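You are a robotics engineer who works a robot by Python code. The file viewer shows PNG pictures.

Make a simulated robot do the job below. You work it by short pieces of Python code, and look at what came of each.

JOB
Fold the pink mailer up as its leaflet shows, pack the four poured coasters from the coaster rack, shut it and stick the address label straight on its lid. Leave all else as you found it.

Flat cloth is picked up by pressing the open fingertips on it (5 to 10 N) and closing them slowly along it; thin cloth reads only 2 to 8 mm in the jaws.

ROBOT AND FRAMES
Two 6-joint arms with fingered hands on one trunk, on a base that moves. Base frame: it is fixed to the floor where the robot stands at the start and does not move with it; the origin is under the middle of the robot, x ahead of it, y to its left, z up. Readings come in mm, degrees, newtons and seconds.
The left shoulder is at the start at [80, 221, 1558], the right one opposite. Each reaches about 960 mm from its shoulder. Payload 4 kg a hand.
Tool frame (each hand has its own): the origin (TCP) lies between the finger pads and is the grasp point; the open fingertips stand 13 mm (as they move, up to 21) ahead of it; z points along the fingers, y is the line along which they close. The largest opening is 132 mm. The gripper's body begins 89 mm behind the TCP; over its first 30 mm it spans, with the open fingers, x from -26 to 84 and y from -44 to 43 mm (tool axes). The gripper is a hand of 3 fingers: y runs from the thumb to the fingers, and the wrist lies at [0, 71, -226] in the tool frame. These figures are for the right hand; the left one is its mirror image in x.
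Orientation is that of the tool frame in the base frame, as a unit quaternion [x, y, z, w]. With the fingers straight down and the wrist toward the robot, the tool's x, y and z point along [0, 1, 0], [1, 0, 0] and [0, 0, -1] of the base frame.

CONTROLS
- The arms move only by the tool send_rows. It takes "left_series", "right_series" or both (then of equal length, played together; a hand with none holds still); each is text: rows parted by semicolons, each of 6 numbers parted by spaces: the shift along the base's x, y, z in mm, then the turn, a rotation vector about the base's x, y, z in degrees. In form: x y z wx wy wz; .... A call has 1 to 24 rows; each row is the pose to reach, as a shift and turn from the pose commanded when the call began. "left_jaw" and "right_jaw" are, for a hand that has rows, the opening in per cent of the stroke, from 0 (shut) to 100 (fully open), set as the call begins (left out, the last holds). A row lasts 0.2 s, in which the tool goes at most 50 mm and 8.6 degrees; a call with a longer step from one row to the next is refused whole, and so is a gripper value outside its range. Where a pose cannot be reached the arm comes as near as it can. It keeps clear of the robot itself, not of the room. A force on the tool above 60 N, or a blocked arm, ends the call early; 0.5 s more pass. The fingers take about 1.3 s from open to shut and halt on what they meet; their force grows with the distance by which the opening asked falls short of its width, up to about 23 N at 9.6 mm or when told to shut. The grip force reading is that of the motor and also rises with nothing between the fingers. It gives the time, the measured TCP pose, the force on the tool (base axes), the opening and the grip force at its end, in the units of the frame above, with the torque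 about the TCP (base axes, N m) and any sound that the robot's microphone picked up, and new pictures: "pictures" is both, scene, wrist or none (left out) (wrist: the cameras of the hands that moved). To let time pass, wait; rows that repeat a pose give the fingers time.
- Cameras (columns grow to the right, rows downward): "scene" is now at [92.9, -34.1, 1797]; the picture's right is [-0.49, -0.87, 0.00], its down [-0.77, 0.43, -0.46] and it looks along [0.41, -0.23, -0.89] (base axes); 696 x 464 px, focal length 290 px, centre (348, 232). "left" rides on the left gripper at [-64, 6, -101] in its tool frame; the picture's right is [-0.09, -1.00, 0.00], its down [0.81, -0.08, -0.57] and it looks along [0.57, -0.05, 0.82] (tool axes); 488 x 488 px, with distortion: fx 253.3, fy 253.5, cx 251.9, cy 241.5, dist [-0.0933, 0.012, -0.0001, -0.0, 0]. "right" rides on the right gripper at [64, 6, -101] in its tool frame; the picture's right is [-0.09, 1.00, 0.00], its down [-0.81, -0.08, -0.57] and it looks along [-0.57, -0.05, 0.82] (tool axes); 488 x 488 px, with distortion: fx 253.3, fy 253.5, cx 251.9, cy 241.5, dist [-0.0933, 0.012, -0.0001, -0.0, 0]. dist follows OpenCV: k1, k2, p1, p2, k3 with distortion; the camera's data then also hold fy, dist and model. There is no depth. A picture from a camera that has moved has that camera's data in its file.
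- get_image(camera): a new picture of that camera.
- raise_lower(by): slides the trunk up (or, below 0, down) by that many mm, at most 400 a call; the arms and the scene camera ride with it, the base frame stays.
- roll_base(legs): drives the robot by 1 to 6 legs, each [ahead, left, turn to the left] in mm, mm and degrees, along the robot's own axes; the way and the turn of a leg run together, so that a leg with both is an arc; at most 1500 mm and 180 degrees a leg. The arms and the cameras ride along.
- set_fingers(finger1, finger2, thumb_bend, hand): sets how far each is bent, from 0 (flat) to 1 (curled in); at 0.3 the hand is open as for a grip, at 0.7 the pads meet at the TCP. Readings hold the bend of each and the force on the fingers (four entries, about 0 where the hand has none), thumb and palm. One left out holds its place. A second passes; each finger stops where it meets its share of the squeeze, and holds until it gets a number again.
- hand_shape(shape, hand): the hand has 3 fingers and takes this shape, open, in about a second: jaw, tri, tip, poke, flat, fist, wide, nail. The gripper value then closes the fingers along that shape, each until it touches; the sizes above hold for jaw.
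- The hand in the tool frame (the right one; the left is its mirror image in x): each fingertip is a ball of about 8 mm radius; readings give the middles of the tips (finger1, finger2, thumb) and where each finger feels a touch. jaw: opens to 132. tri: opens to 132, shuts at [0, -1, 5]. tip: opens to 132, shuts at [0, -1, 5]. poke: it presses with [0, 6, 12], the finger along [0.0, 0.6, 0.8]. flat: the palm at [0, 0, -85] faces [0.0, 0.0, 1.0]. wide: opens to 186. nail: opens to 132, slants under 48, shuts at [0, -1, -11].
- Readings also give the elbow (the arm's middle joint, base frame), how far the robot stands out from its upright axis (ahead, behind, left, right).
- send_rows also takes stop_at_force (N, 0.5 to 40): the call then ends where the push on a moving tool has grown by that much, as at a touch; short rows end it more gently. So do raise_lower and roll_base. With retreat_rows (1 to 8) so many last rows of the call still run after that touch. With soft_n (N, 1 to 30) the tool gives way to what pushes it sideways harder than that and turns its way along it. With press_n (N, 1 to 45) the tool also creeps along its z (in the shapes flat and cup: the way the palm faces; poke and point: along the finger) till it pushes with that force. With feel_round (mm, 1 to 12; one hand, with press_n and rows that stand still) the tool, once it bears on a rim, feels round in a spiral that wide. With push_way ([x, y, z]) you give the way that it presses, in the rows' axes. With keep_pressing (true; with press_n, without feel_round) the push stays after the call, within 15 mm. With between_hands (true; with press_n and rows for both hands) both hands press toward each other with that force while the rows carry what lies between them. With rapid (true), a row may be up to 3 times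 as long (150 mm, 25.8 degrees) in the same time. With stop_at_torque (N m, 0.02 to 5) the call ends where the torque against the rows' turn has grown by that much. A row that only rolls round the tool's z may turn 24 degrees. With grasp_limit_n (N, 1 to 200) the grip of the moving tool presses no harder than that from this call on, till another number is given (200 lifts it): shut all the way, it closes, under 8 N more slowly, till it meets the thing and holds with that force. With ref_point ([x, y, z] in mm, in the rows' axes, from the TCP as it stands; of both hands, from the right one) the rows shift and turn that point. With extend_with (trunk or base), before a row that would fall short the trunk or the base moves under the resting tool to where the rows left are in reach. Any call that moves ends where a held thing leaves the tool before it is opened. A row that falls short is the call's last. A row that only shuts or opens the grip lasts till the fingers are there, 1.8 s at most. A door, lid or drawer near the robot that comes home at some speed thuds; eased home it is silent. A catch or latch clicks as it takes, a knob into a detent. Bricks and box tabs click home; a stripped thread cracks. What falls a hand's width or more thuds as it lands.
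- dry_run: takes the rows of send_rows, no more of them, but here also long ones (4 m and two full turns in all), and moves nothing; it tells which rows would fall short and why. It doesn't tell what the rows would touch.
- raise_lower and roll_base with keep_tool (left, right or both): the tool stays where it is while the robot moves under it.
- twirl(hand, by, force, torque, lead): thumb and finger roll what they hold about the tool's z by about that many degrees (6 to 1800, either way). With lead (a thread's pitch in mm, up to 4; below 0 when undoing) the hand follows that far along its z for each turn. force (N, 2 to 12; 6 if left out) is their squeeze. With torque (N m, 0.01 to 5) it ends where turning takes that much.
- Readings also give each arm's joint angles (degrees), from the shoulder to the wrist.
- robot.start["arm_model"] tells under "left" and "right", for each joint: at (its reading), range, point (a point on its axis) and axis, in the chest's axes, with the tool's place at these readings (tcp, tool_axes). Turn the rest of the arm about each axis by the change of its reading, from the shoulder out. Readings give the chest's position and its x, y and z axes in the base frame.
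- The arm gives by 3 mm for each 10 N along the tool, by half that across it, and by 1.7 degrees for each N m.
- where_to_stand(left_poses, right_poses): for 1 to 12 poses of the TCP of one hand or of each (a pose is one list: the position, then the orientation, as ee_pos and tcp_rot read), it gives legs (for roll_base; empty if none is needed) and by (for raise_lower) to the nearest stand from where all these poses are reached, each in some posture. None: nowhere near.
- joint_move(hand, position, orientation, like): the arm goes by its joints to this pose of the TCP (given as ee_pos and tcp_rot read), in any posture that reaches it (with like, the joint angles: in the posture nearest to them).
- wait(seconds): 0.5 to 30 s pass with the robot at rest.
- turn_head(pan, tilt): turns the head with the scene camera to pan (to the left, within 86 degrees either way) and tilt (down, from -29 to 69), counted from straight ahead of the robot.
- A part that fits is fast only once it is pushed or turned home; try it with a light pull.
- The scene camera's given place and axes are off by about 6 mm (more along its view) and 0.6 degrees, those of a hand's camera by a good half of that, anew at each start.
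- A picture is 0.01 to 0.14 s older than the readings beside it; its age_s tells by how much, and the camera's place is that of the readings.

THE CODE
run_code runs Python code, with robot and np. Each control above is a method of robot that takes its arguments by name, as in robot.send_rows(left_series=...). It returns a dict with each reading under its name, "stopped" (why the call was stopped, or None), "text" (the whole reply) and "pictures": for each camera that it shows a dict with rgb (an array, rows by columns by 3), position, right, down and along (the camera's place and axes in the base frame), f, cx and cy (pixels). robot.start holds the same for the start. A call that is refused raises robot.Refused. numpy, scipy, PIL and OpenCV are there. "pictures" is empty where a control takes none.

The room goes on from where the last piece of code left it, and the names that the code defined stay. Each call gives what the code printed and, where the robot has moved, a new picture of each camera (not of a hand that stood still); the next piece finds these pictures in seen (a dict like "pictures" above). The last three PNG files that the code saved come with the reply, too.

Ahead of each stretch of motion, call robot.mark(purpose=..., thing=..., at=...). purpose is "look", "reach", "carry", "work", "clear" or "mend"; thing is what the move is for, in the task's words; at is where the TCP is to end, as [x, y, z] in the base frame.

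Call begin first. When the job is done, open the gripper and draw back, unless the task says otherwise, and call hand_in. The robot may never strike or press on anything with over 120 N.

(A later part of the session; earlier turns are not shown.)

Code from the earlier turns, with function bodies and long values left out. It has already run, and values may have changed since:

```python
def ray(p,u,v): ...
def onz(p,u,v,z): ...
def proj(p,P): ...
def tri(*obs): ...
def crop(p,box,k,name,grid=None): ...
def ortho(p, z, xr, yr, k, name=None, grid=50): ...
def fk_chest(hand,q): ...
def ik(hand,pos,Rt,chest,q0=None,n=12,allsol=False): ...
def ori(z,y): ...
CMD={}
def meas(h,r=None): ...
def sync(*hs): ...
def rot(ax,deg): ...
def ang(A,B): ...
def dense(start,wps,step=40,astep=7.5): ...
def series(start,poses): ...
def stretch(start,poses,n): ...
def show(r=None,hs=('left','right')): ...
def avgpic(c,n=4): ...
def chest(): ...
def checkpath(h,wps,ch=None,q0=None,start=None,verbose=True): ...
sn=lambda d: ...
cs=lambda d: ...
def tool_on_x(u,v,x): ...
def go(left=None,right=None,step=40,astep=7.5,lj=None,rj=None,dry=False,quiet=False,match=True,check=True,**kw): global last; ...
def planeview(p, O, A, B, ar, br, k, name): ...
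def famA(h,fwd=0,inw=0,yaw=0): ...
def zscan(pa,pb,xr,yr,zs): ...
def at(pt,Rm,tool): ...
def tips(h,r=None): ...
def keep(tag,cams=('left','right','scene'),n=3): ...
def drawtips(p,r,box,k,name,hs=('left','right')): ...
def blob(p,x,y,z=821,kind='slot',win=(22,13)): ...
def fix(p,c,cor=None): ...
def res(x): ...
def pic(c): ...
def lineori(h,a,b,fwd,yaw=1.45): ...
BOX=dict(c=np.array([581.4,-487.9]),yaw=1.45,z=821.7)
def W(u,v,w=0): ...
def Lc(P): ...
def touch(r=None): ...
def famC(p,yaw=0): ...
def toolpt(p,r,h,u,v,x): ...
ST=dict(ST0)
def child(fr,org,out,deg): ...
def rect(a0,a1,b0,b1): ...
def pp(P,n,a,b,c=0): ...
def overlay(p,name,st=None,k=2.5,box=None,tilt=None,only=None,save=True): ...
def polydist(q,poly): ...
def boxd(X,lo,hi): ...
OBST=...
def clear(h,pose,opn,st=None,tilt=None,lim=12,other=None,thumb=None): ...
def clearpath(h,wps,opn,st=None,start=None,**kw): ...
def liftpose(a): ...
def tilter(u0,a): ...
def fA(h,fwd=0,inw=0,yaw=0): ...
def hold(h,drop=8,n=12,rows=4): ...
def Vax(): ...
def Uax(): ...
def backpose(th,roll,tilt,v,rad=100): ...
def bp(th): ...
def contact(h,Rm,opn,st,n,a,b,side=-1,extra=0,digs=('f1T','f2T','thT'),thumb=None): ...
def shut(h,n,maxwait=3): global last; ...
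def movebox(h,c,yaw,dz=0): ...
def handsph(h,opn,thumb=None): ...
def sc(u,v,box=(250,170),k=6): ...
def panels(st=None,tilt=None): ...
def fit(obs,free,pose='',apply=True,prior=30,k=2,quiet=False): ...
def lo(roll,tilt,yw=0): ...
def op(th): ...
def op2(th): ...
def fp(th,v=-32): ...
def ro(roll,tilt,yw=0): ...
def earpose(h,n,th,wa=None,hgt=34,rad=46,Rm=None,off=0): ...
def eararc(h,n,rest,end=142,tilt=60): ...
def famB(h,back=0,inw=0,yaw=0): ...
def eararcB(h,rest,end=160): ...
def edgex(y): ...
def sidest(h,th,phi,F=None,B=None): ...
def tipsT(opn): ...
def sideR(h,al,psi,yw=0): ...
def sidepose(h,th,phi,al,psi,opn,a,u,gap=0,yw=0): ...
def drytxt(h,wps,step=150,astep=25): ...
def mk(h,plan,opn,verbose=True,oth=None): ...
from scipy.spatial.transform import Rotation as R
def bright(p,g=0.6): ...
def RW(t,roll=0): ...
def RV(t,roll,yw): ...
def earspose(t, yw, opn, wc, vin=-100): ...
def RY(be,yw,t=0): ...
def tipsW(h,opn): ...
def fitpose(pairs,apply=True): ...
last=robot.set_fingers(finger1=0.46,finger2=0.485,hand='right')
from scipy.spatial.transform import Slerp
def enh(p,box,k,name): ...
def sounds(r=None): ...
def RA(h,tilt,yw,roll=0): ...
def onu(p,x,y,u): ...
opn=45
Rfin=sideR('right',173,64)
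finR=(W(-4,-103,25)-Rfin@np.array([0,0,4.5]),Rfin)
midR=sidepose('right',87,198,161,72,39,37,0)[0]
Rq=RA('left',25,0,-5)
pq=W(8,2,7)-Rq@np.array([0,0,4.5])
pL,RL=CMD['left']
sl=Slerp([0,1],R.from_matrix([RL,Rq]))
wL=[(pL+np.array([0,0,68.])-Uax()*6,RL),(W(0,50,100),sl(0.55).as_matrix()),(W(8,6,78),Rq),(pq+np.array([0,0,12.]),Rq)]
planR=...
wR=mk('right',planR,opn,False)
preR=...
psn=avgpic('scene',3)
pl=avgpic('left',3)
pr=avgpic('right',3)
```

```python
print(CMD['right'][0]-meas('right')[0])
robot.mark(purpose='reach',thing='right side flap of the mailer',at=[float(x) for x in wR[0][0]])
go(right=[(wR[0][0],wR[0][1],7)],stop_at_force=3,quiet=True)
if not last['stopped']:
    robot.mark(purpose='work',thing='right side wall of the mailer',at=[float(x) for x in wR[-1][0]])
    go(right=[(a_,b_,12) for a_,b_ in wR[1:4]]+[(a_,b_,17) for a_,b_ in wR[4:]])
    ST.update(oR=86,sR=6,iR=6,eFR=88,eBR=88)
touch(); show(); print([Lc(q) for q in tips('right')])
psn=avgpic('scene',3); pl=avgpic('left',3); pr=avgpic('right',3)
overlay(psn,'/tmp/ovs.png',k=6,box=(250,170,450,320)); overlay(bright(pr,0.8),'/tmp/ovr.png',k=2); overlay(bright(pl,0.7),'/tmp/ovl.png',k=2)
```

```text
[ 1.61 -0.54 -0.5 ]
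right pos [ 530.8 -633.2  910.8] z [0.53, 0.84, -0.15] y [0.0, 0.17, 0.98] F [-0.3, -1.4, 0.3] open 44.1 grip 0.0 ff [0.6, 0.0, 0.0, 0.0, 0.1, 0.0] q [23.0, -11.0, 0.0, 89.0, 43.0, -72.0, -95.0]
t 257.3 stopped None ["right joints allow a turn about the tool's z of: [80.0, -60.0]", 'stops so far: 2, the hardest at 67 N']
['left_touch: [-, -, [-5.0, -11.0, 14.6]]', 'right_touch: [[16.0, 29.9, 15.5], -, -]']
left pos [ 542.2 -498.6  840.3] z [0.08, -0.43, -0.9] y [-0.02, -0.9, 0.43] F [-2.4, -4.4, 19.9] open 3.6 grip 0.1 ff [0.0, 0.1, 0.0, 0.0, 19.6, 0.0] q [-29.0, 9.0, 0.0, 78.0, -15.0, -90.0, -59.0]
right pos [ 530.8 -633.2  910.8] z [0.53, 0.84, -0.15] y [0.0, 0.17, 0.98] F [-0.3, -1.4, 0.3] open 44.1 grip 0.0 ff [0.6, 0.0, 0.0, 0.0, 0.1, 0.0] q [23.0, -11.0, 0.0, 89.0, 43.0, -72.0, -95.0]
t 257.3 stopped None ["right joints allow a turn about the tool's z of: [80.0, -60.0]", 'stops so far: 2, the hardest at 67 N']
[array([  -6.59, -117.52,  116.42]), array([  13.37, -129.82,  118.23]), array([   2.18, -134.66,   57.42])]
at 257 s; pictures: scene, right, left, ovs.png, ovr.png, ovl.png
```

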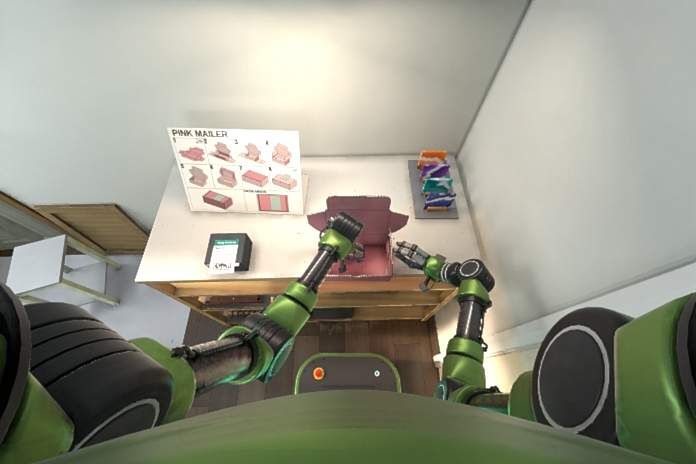

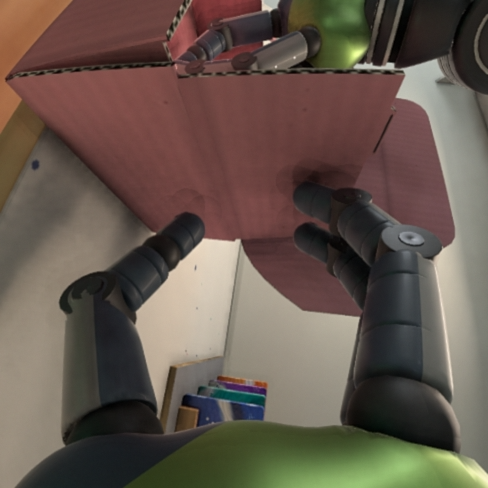

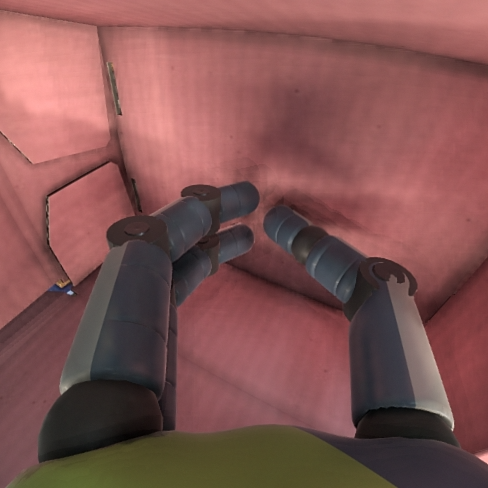

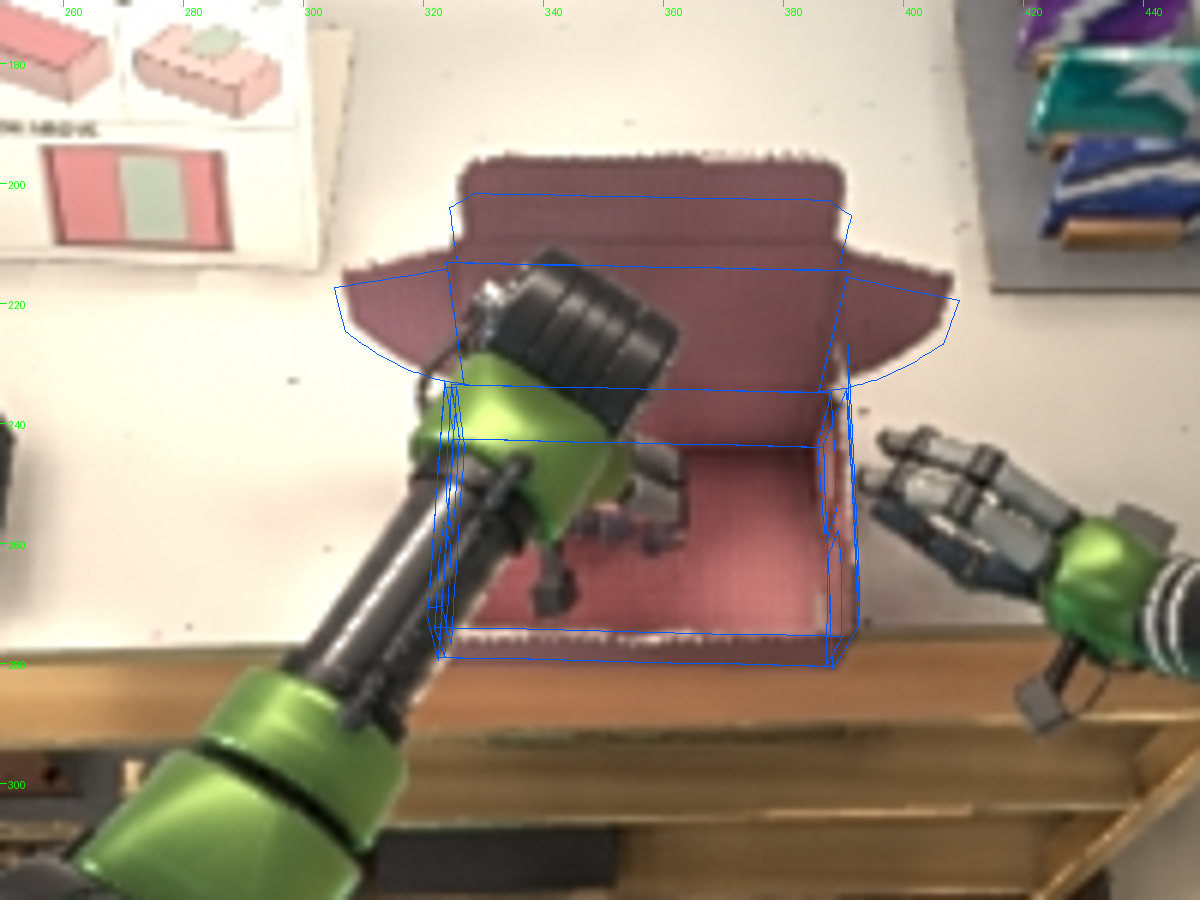

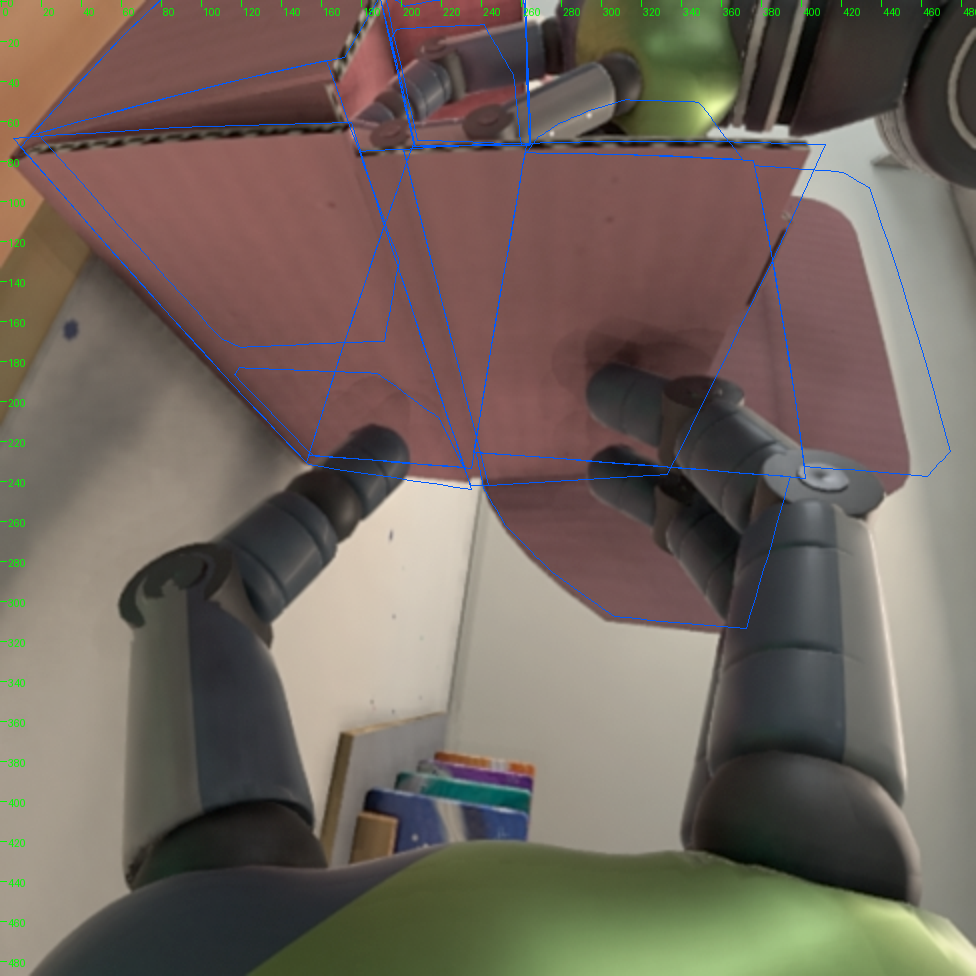

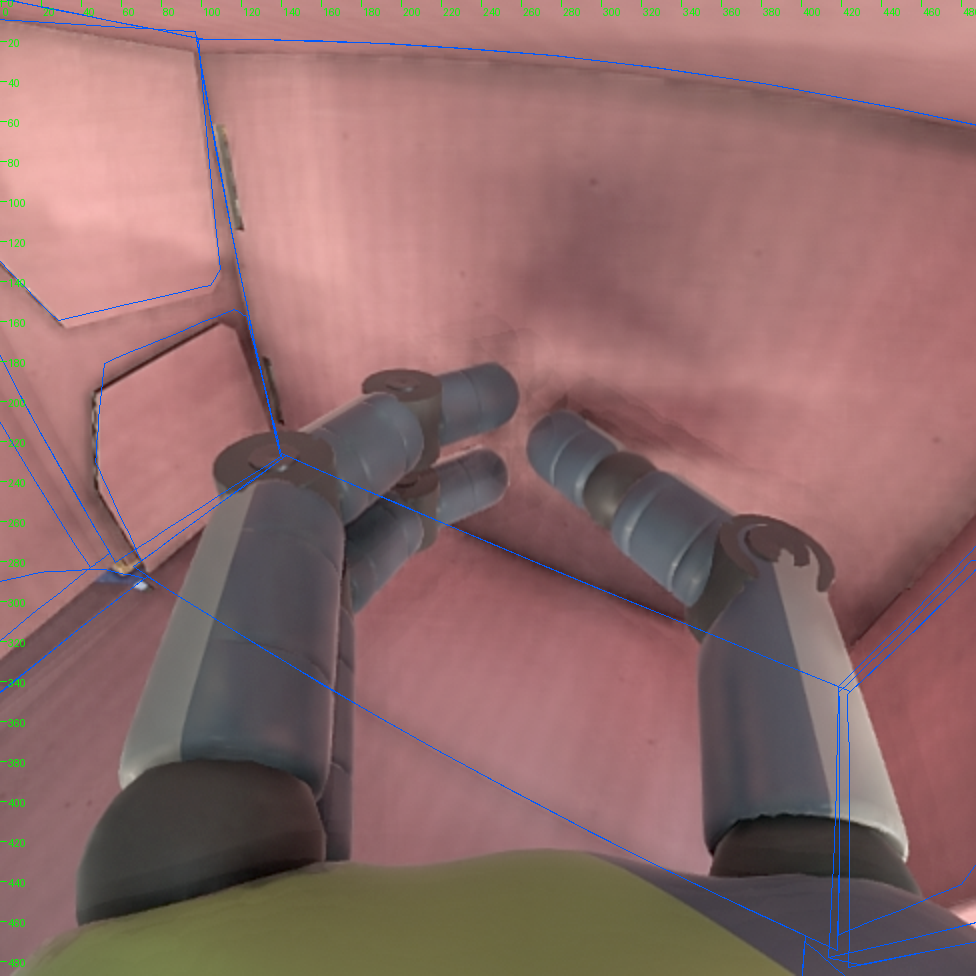

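```python
ST.update(B=84,F=84)
opn=45
plan2=[(88,118,111,62,42,2,0,0),(89,138,124,63,43,2,0,0),(89,158,139,64,42,2,0,0),(88,172,147,65,39,2,0,0),(86,182,152,66,35,2,0,0)]
oth=(meas('left'),4)
w2=mk('right',plan2,opn,oth=oth)
print(drytxt('right',w2))
robot.mark(purpose='work',thing='right inner wall of the mailer',at=[float(x) for x in w2[-1][0]])
go(right=[(a_,b_,9) for a_,b_ in w2],astep=5)
print([Lc(q) for q in tips('right')]); touch(); show()
ST.update(oR=87,sR=48,iR=47)
pl=avgpic('left',3); pr=avgpic('right',3)
overlay(bright(pr,0.8),'/tmp/ovr.png',k=2); overlay(bright(pl,0.7),'/tmp/ovl.png',k=2)
```

```text
88 118 wrist [ 420. -775. 1054.] th [   2. -125.   63.] gap 5.0 [ -9. -98. 119.] [  13. -108.  123.] {'oR': (4, 'thT'), 'sR': (5, 'thT'), 'iR': (0, 'f1T')}
89 138 wrist [ 425. -729. 1087.] th [   2. -119.   65.] gap 0.1 [ -9. -80. 113.] [ 13. -89. 119.] {'eFR': (9, 'thT'), 'eBR': (7, 'thT'), 'oR': (0, 'thT'), 'sR': (0, 'thT'), 'iR': (0, 'f1T')}
89 158 wrist [ 430. -674. 1111.] th [   2. -118.   65.] gap -0.7 [ -9. -68. 101.] [ 13. -75. 109.] {'eFR': (9, 'thT'), 'eBR': (6, 'thT'), 'oR': (-1, 'thT'), 'sR': (0, 'thT'), 'iR': (0, 'f1T')}
88 172 wrist [ 434. -646. 1115.] th [   2. -121.   62.] gap 0.6 [ -9. -66.  91.] [ 13. -72.  99.] {'eFR': (9, 'thT'), 'eBR': (7, 'thT'), 'oR': (0, 'thT'), 'sR': (3, 'thT'), 'iR': (0, 'f1T')}
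86 182 wrist [ 438. -633. 1115.] th [   2. -127.   59.] gap 4.4 [ -9. -70.  84.] [ 13. -74.  92.] {'oR': (4, 'thT'), 'sR': (7, 'thT'), 'iR': (0, 'f1T')}
every row is in reach
right pos [ 529.7 -599.9  900.8] z [0.43, 0.42, -0.8] y [0.02, 0.88, 0.47] F [0.2, -0.2, 2.4] open 45.4 grip 0.0 ff [2.1, 0.0, 0.0, 0.0, 0.0, 0.0] q [-12.0, -12.0, 0.0, 108.0, -18.0, -80.0, -62.0]
t 260.7 stopped None ["right joints allow a turn about the tool's z of: [250.0, -80.0]", 'stops so far: 2, the hardest at 67 N']
[array([-10.52, -67.41,  85.25]), array([ 11.53, -73.72,  93.19]), array([  -0.04, -126.76,   59.86])]
['left_touch: [-, -, [-5.1, -10.9, 13.8]]', 'right_touch: [[15.8, 31.6, 14.3], -, -]']
left pos [ 542.3 -498.3  840. ] z [0.08, -0.43, -0.9] y [-0.02, -0.9, 0.43] F [-2.6, -5.2, 18.4] open 3.6 grip 0.1 ff [0.0, 0.0, 0.0, 0.1, 18.8, 0.1] q [-29.0, 9.0, 0.0, 78.0, -15.0, -90.0, -59.0]
right pos [ 529.7 -599.9  900.8] z [0.43, 0.42, -0.8] y [0.02, 0.88, 0.47] F [0.2, -0.2, 2.4] open 45.4 grip 0.0 ff [2.1, 0.0, 0.0, 0.0, 0.0, 0.0] q [-12.0, -12.0, 0.0, 108.0, -18.0, -80.0, -62.0]
t 260.7 stopped None ["right joints allow a turn about the tool's z of: [250.0, -80.0]", 'stops so far: 2, the hardest at 67 N']
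at 261 s; pictures: scene, right, ovr.png, ovl.png
```

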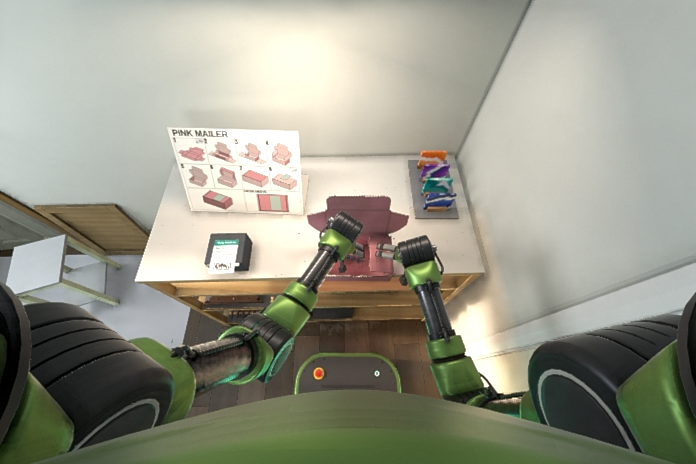

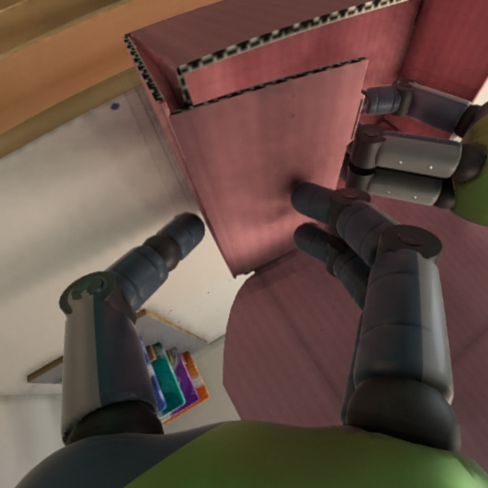

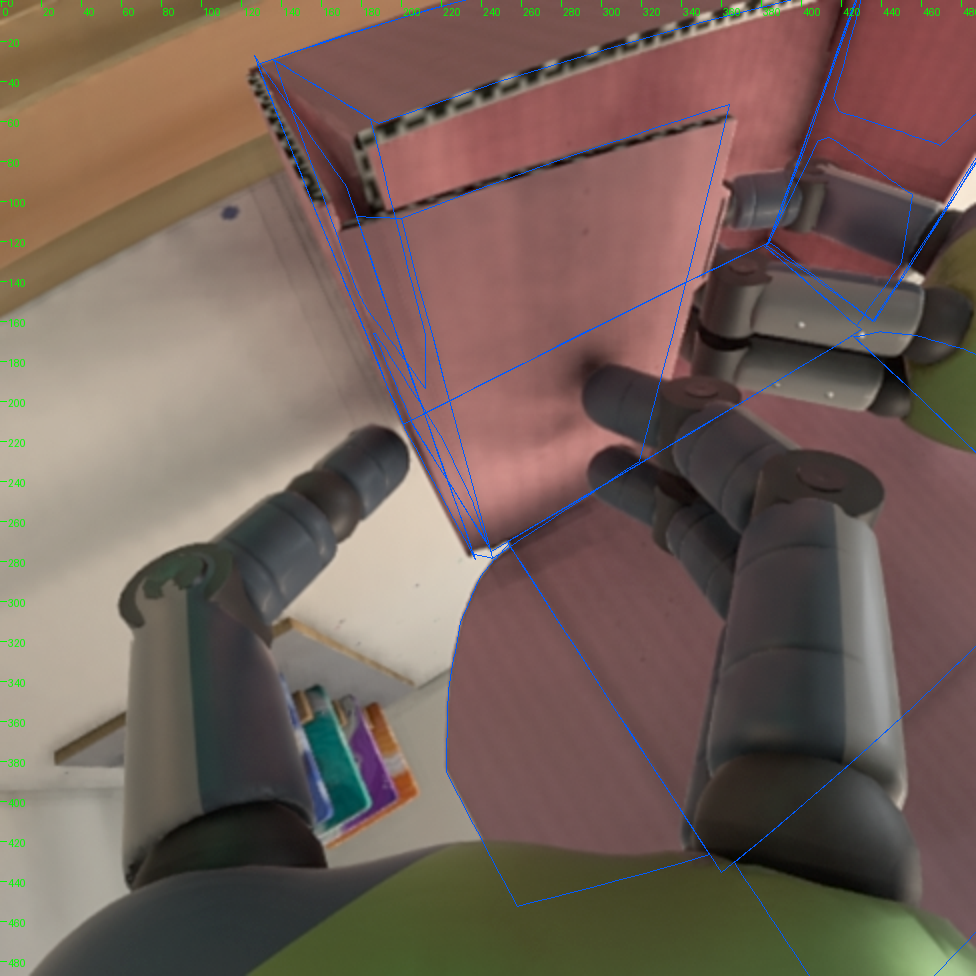

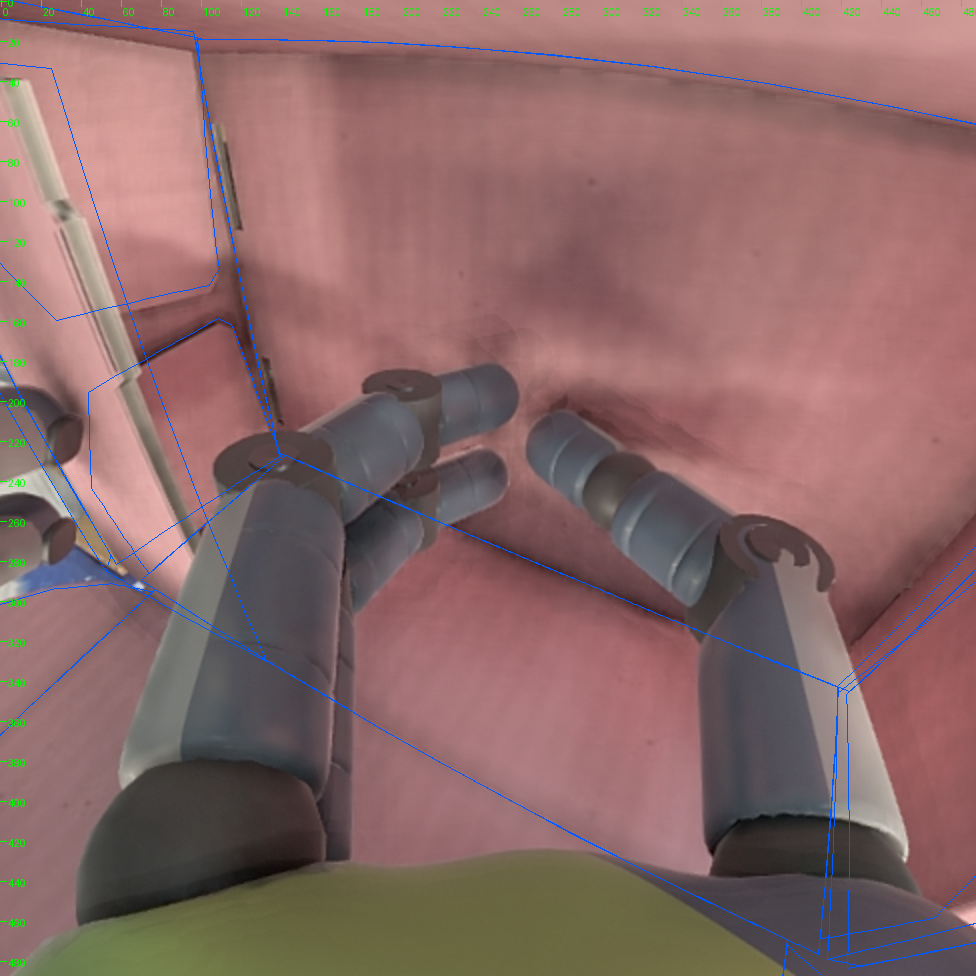

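```python
import inspect
show(); touch()
ps=pic('scene'); overlay(ps,'a.png',k=6,box=(250,170,450,320))
pl=pic('left'); overlay(pl,'b.png',k=2)
pr=pic('right'); overlay(pr,'c.png',k=2)
print(OBST)
```

```text
left pos [ 542.3 -498.3  840. ] z [0.08, -0.43, -0.9] y [-0.02, -0.9, 0.43] F [-2.6, -5.2, 18.4] open 3.6 grip 0.1 ff [0.0, 0.0, 0.0, 0.1, 18.8, 0.1] q [-29.0, 9.0, 0.0, 78.0, -15.0, -90.0, -59.0]
right pos [ 529.7 -599.9  900.8] z [0.43, 0.42, -0.8] y [0.02, 0.88, 0.47] F [0.2, -0.2, 2.4] open 45.4 grip 0.0 ff [2.1, 0.0, 0.0, 0.0, 0.0, 0.0] q [-12.0, -12.0, 0.0, 108.0, -18.0, -80.0, -62.0]
t 260.7 stopped None ["right joints allow a turn about the tool's z of: [250.0, -80.0]", 'stops so far: 2, the hardest at 67 N']
['left_touch: [-, -, [-5.1, -10.9, 13.8]]', 'right_touch: [[15.8, 31.6, 14.3], -, -]']
{'rack': ([700, -885, 815], [990, -715, 830]), 'coasters': ([735, -860, 820], [960, -750, 935]), 'disp': ([490, -140, 820], [622, -20, 898]), 'wall': ([-500, -1100, 0], [1200, -965, 2500]), 'bwall': ([1000, -1000, 0], [1100, 500, 2500])}
at 261 s; pictures: a.png, b.png, c.png
```

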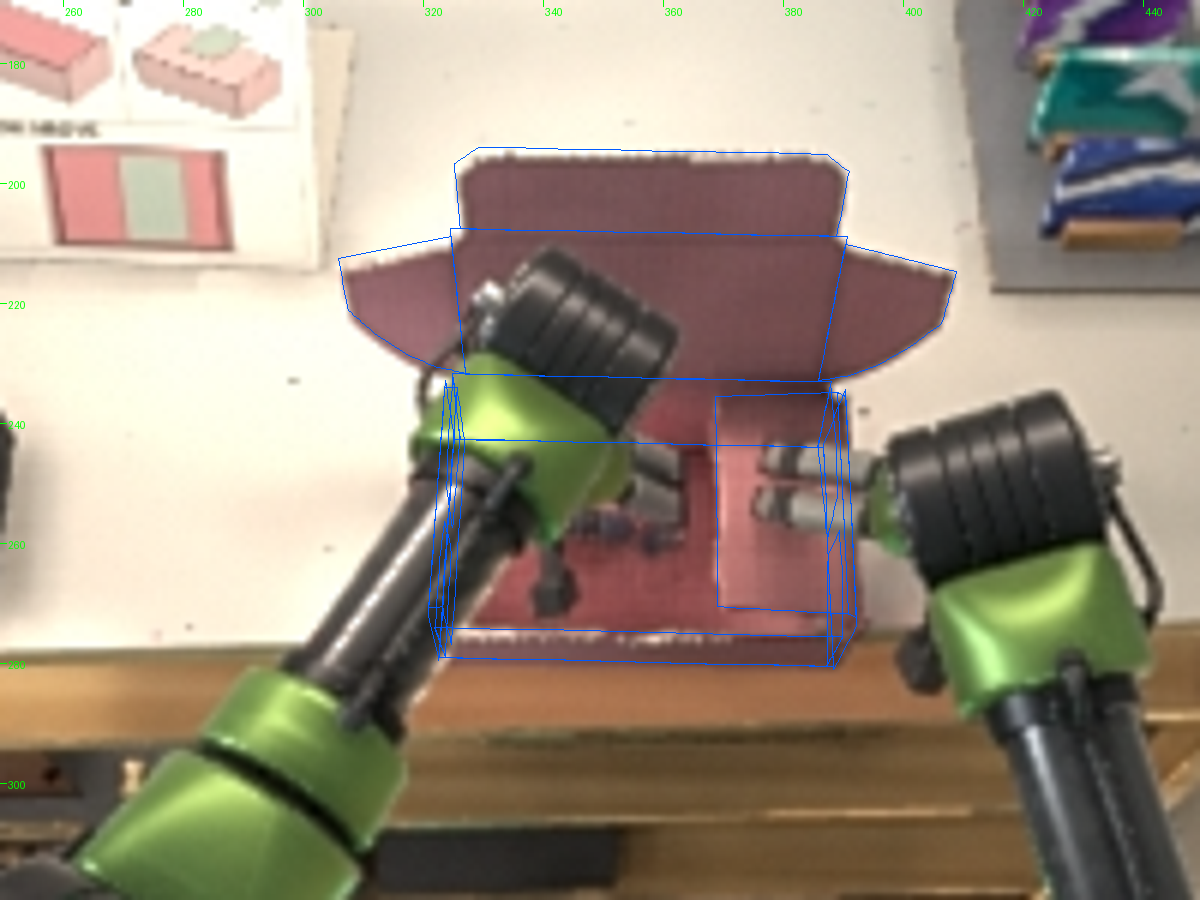

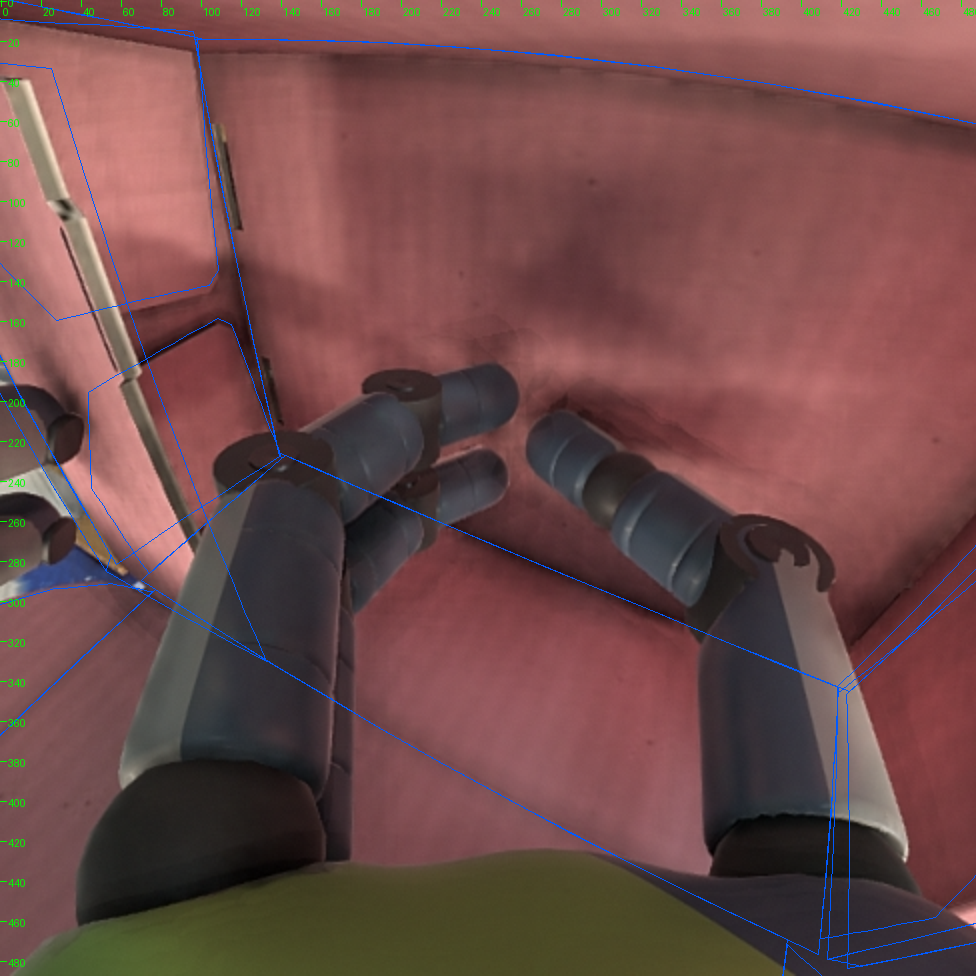

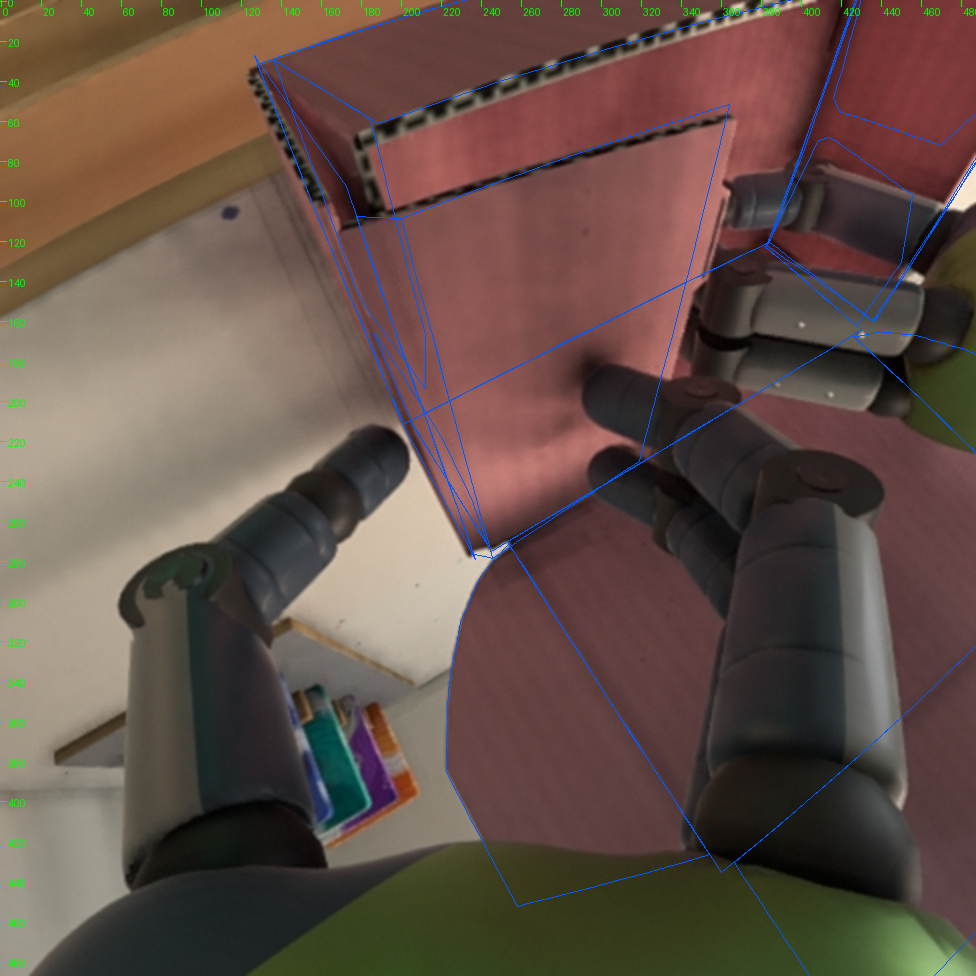

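```python
oth=(meas('left'),4)
wps=mk('right',[(88,198,161,64,37,0,0,0),(89,215,166,63,38,0,0,0),(89,229,168,62,41,0,0,0)],39,oth=oth)
print(drytxt('right',wps))
print(Lc(tips('right')[0]),Lc(tips('right')[1]),Lc(tips('right')[2]))
```

```text
88 198 wrist [ 430. -588. 1109.] th [  -0. -117.   58.] gap -2.7 [-11. -63.  71.] [ 11. -66.  81.] {'eFR': (4, 'thT'), 'eBR': (4, 'thT'), 'oR': (-3, 'thT'), 'sR': (4, 'thT'), 'iR': (0, 'f1T')}
89 215 wrist [ 427. -568. 1095.] th [  -0. -117.   49.] gap -1.4 [-11. -62.  57.] [ 11. -65.  68.] {'eFR': (4, 'thT'), 'eBR': (4, 'thT'), 'oR': (-2, 'thT'), 'iR': (0, 'f1T')}
89 229 wrist [ 424. -562. 1080.] th [  -0. -120.   38.] gap 1.2 [-11. -64.  44.] [ 11. -66.  55.] {'eFR': (5, 'thT'), 'eBR': (5, 'thT'), 'oR': (1, 'thT'), 'iR': (0, 'f1T')}
every row is in reach
[-10.52 -67.41  85.25] [ 11.53 -73.72  93.19] [  -0.04 -126.76   59.86]
at 261 s; pictures: scene
```

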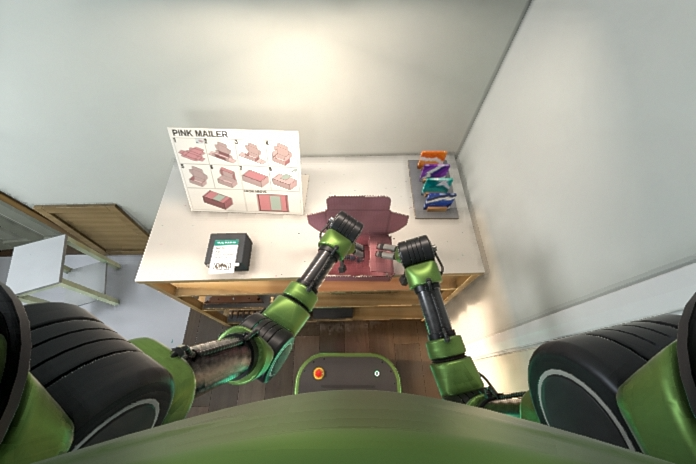

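```python
wps=mk('right',[(88,198,161,64,37,0,0,0),(89,215,166,63,38,0,0,0),(89,229,168,62,41,0,0,0)],41,verbose=False)
robot.mark(purpose='work',thing='right inner wall of the mailer',at=wps[-1][0].tolist())
go(right=wps,step=5,rj=22,stop_at_force=9); touch(); print(sounds())
print([Lc(t) for t in tips('right')])
st=sidest('right',89,229)
pl=pic('left'); overlay(pl,'b.png',st=st,k=2)
pr=pic('right'); overlay(pr,'c.png',st=st,k=2)
```

```text
right pos [ 527.8 -595.   871.1] z [0.48, 0.18, -0.86] y [0.02, 0.98, 0.21] F [-0.5, 0.7, 2.6] open 41.9 grip 0.1 ff [2.5, 0.0, 0.0, 0.0, 0.0, 0.0] q [-25.0, -11.0, 0.0, 100.0, -37.0, -83.0, -49.0]
t 263.4 stopped None ["right joints allow a turn about the tool's z of: [240.0, -90.0]", 'stops so far: 2, the hardest at 67 N']
['left_touch: [-, -, [-5.1, -10.5, 14.6]]', 'right_touch: [[14.7, 24.9, 10.5], -, -]']
[]
[array([-11.77, -64.14,  44.41]), array([  9.68, -67.16,  54.58]), array([  -1.22, -123.27,   39.19])]
at 263 s; pictures: scene, right, b.png, c.png
```

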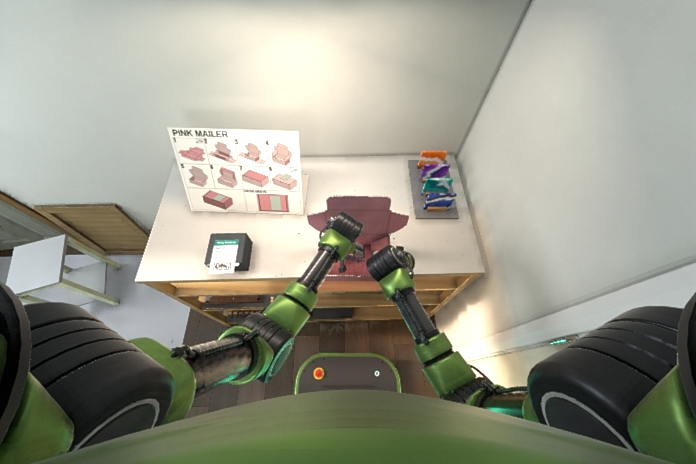

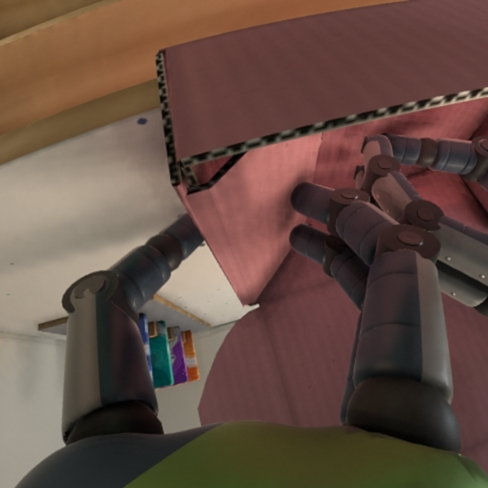

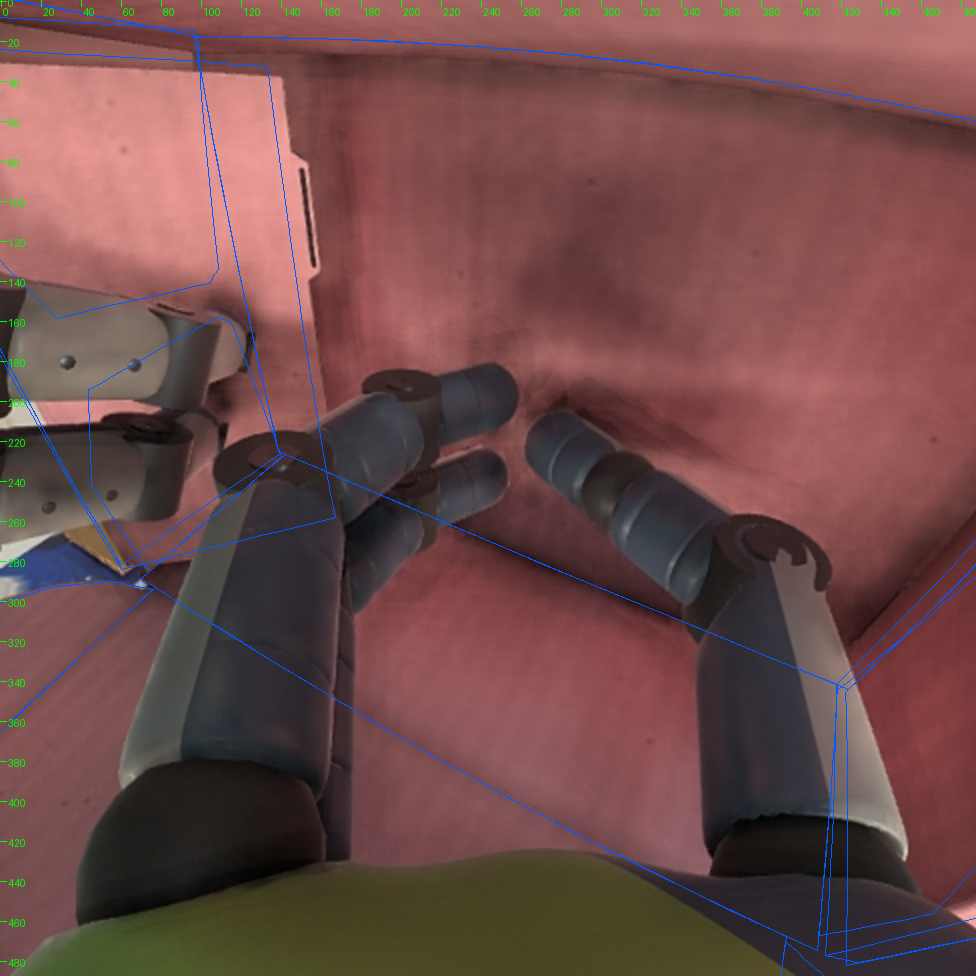

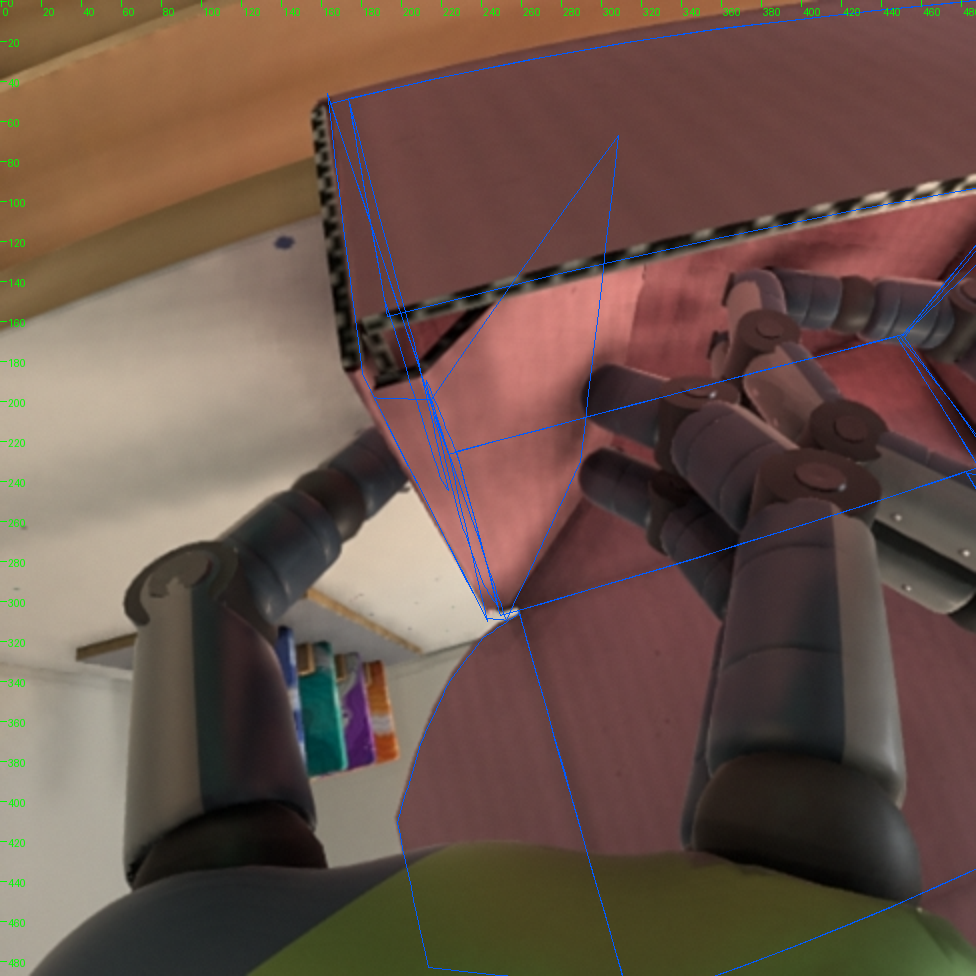

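```python
def pinchpose(h,u,v,w,al,psi,opn=8):
    Rm=sideR(h,al,psi,0); T=tipsT(opn); mid=((T[0]+T[1])/2+T[2])/2
    return (W(u,v,w)-Rm@mid,Rm)
def presspose(h,u,v,w,tilt,yw,roll,opn=26):
    Rm=RA(h,tilt,yw,roll); T=tipsT(opn); mid=(T[0]+T[1])/2
    return (W(u,v,w+9)-Rm@mid,Rm)
stf=sidest('right',90,270)
for u in (0,-10,-18):
  for al in (170,175):
    pp_=pinchpose('right',u,-103.5,29,al,61)
    print(u,al,clear('right',pp_,8,stf,lim=8))
    for tilt in (30,40):
        pr_=presspose('left',32,-98,73,tilt,0,-11)
        print('   ',tilt,clear('left',pr_,26,stf,other=(pp_,8),lim=15), Lc(pr_[0]+pr_[1]@tipsT(26)[2]))
```

```text
0 170 {'eFR': (1, 'thT'), 'eBR': (1, 'thT'), 'oR': (-3, 'thT'), 'iR': (-3, 'f2T')}
    30 {'eBR': (10, 'f1T'), 'oR': (4, 'f1T'), 'sR': (0, 'f1T'), 'iR': (1, 'f1T'), 'other': (5, 'wrist')} [ 31.94 -60.87  60.91]
    40 {'eBR': (10, 'f1T'), 'oR': (4, 'f1T'), 'sR': (0, 'f1T'), 'iR': (1, 'f1T'), 'other': (15, 'wrist')} [ 31.94 -65.1   54.78]
0 175 {'eFR': (1, 'thT'), 'eBR': (1, 'thT'), 'oR': (-3, 'thT'), 'iR': (-2, 'f2T')}
    30 {'eBR': (10, 'f1T'), 'oR': (4, 'f1T'), 'sR': (0, 'f1T'), 'iR': (1, 'f1T'), 'other': (2, 'wrist')} [ 31.94 -60.87  60.91]
    40 {'eBR': (10, 'f1T'), 'oR': (4, 'f1T'), 'sR': (0, 'f1T'), 'iR': (1, 'f1T'), 'other': (7, 'wrist')} [ 31.94 -65.1   54.78]
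-10 170 {'eFR': (-2, 'thT'), 'eBR': (6, 'f2T'), 'oR': (-3, 'thT'), 'iR': (-3, 'f2T')}
    30 {'eBR': (10, 'f1T'), 'oR': (4, 'f1T'), 'sR': (0, 'f1T'), 'iR': (1, 'f1T'), 'other': (13, 'wrist')} [ 31.94 -60.87  60.91]
    40 {'eBR': (10, 'f1T'), 'oR': (4, 'f1T'), 'sR': (0, 'f1T'), 'iR': (1, 'f1T')} [ 31.94 -65.1   54.78]
-10 175 {'eFR': (-1, 'thT'), 'eBR': (7, 'f2T'), 'oR': (-3, 'thT'), 'iR': (-2, 'f2T')}
    30 {'eBR': (10, 'f1T'), 'oR': (4, 'f1T'), 'sR': (0, 'f1T'), 'iR': (1, 'f1T'), 'other': (10, 'wrist')} [ 31.94 -60.87  60.91]
    40 {'eBR': (10, 'f1T'), 'oR': (4, 'f1T'), 'sR': (0, 'f1T'), 'iR': (1, 'f1T'), 'other': (15, 'wrist')} [ 31.94 -65.1   54.78]
-18 170 {'eFR': (-1, 'thT'), 'oR': (-3, 'thT'), 'iR': (-3, 'f2T')}
    30 {'eBR': (10, 'f1T'), 'oR': (4, 'f1T'), 'sR': (0, 'f1T'), 'iR': (1, 'f1T')} [ 31.94 -60.87  60.91]
    40 {'eBR': (10, 'f1T'), 'oR': (4, 'f1T'), 'sR': (0, 'f1T'), 'iR': (1, 'f1T')} [ 31.94 -65.1   54.78]
-18 175 {'F': (7, 'f10'), 'eFR': (-1, 'thT'), 'oR': (-3, 'thT'), 'iR': (-2, 'f2T')}
    30 {'eBR': (10, 'f1T'), 'oR': (4, 'f1T'), 'sR': (0, 'f1T'), 'iR': (1, 'f1T')} [ 31.94 -60.87  60.91]
    40 {'eBR': (10, 'f1T'), 'oR': (4, 'f1T'), 'sR': (0, 'f1T'), 'iR': (1, 'f1T')} [ 31.94 -65.1   54.78]
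at 263 s; pictures: none, as the robot has not moved
```

```python
p1=pinchpose('right',-5,-100.5,33,169,61.5,26)
p2=pinchpose('right',-7,-103.5,27,170,61,8)
robot.mark(purpose='work',thing='right inner wall of the mailer',at=p2[0].tolist())
go(right=[p1],step=3.5,rj=14,grasp_limit_n=7.5,stop_at_force=12); touch(); print(sounds()); print([Lc(t) for t in tips('right')])
if not last['stopped']:
    go(right=[p2,(None,None),(None,None),(None,None)],step=2,rj=1,grasp_limit_n=7.5,stop_at_force=14); touch(); print(sounds()); print([Lc(t) for t in tips('right')])
pl=pic('left'); overlay(pl,'b.png',st=stf,k=2)
pr=pic('right'); overlay(pr,'c.png',st=stf,k=2)
```

```text
right pos [ 523.8 -600.7  859.3] z [0.48, 0.16, -0.86] y [0.02, 0.98, 0.19] F [1.5, 0.0, 1.3] open 26.6 grip 6.4 ff [1.0, 2.1, 0.1, 0.0, 3.5, 0.0] q [-25.0, -11.0, 0.0, 99.0, -38.0, -82.0, -47.0]
t 264.9 stopped None ["right joints allow a turn about the tool's z of: [240.0, -90.0]", 'stops so far: 2, the hardest at 67 N']
['left_touch: [-, -, [-5.2, -11.0, 15.3]]', 'right_touch: [[11.9, 15.4, 5.7], [-11.2, 12.9, 5.8], [0.8, -12.6, 4.1]]']
[]
[array([-15.51, -76.87,  31.33]), array([  6.62, -82.23,  41.54]), array([  -5.64, -118.69,   31.2 ])]
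right pos [ 522.6 -602.2  854.5] z [0.5, 0.14, -0.86] y [0.02, 0.98, 0.17] F [3.9, 0.0, 4.6] open 23.6 grip 7.0 ff [1.3, 3.9, 0.1, 0.0, 3.7, 0.0] q [-26.0, -12.0, 0.0, 98.0, -40.0, -81.0, -46.0]
t 267.0 stopped None ["right joints allow a turn about the tool's z of: [240.0, -90.0]", 'stops so far: 2, the hardest at 67 N']
['left_touch: [-, -, [-5.1, -11.3, 14.0]]', 'right_touch: [[12.2, 11.6, 4.5], [-11.0, 10.8, 5.0], [1.1, -8.7, 2.7]]']
[]
[array([-16.41, -82.27,  26.4 ]), array([  4.28, -85.78,  35.89]), array([  -7.67, -117.98,   26.67])]
at 267 s; pictures: scene, right, left, b.png, c.png
```

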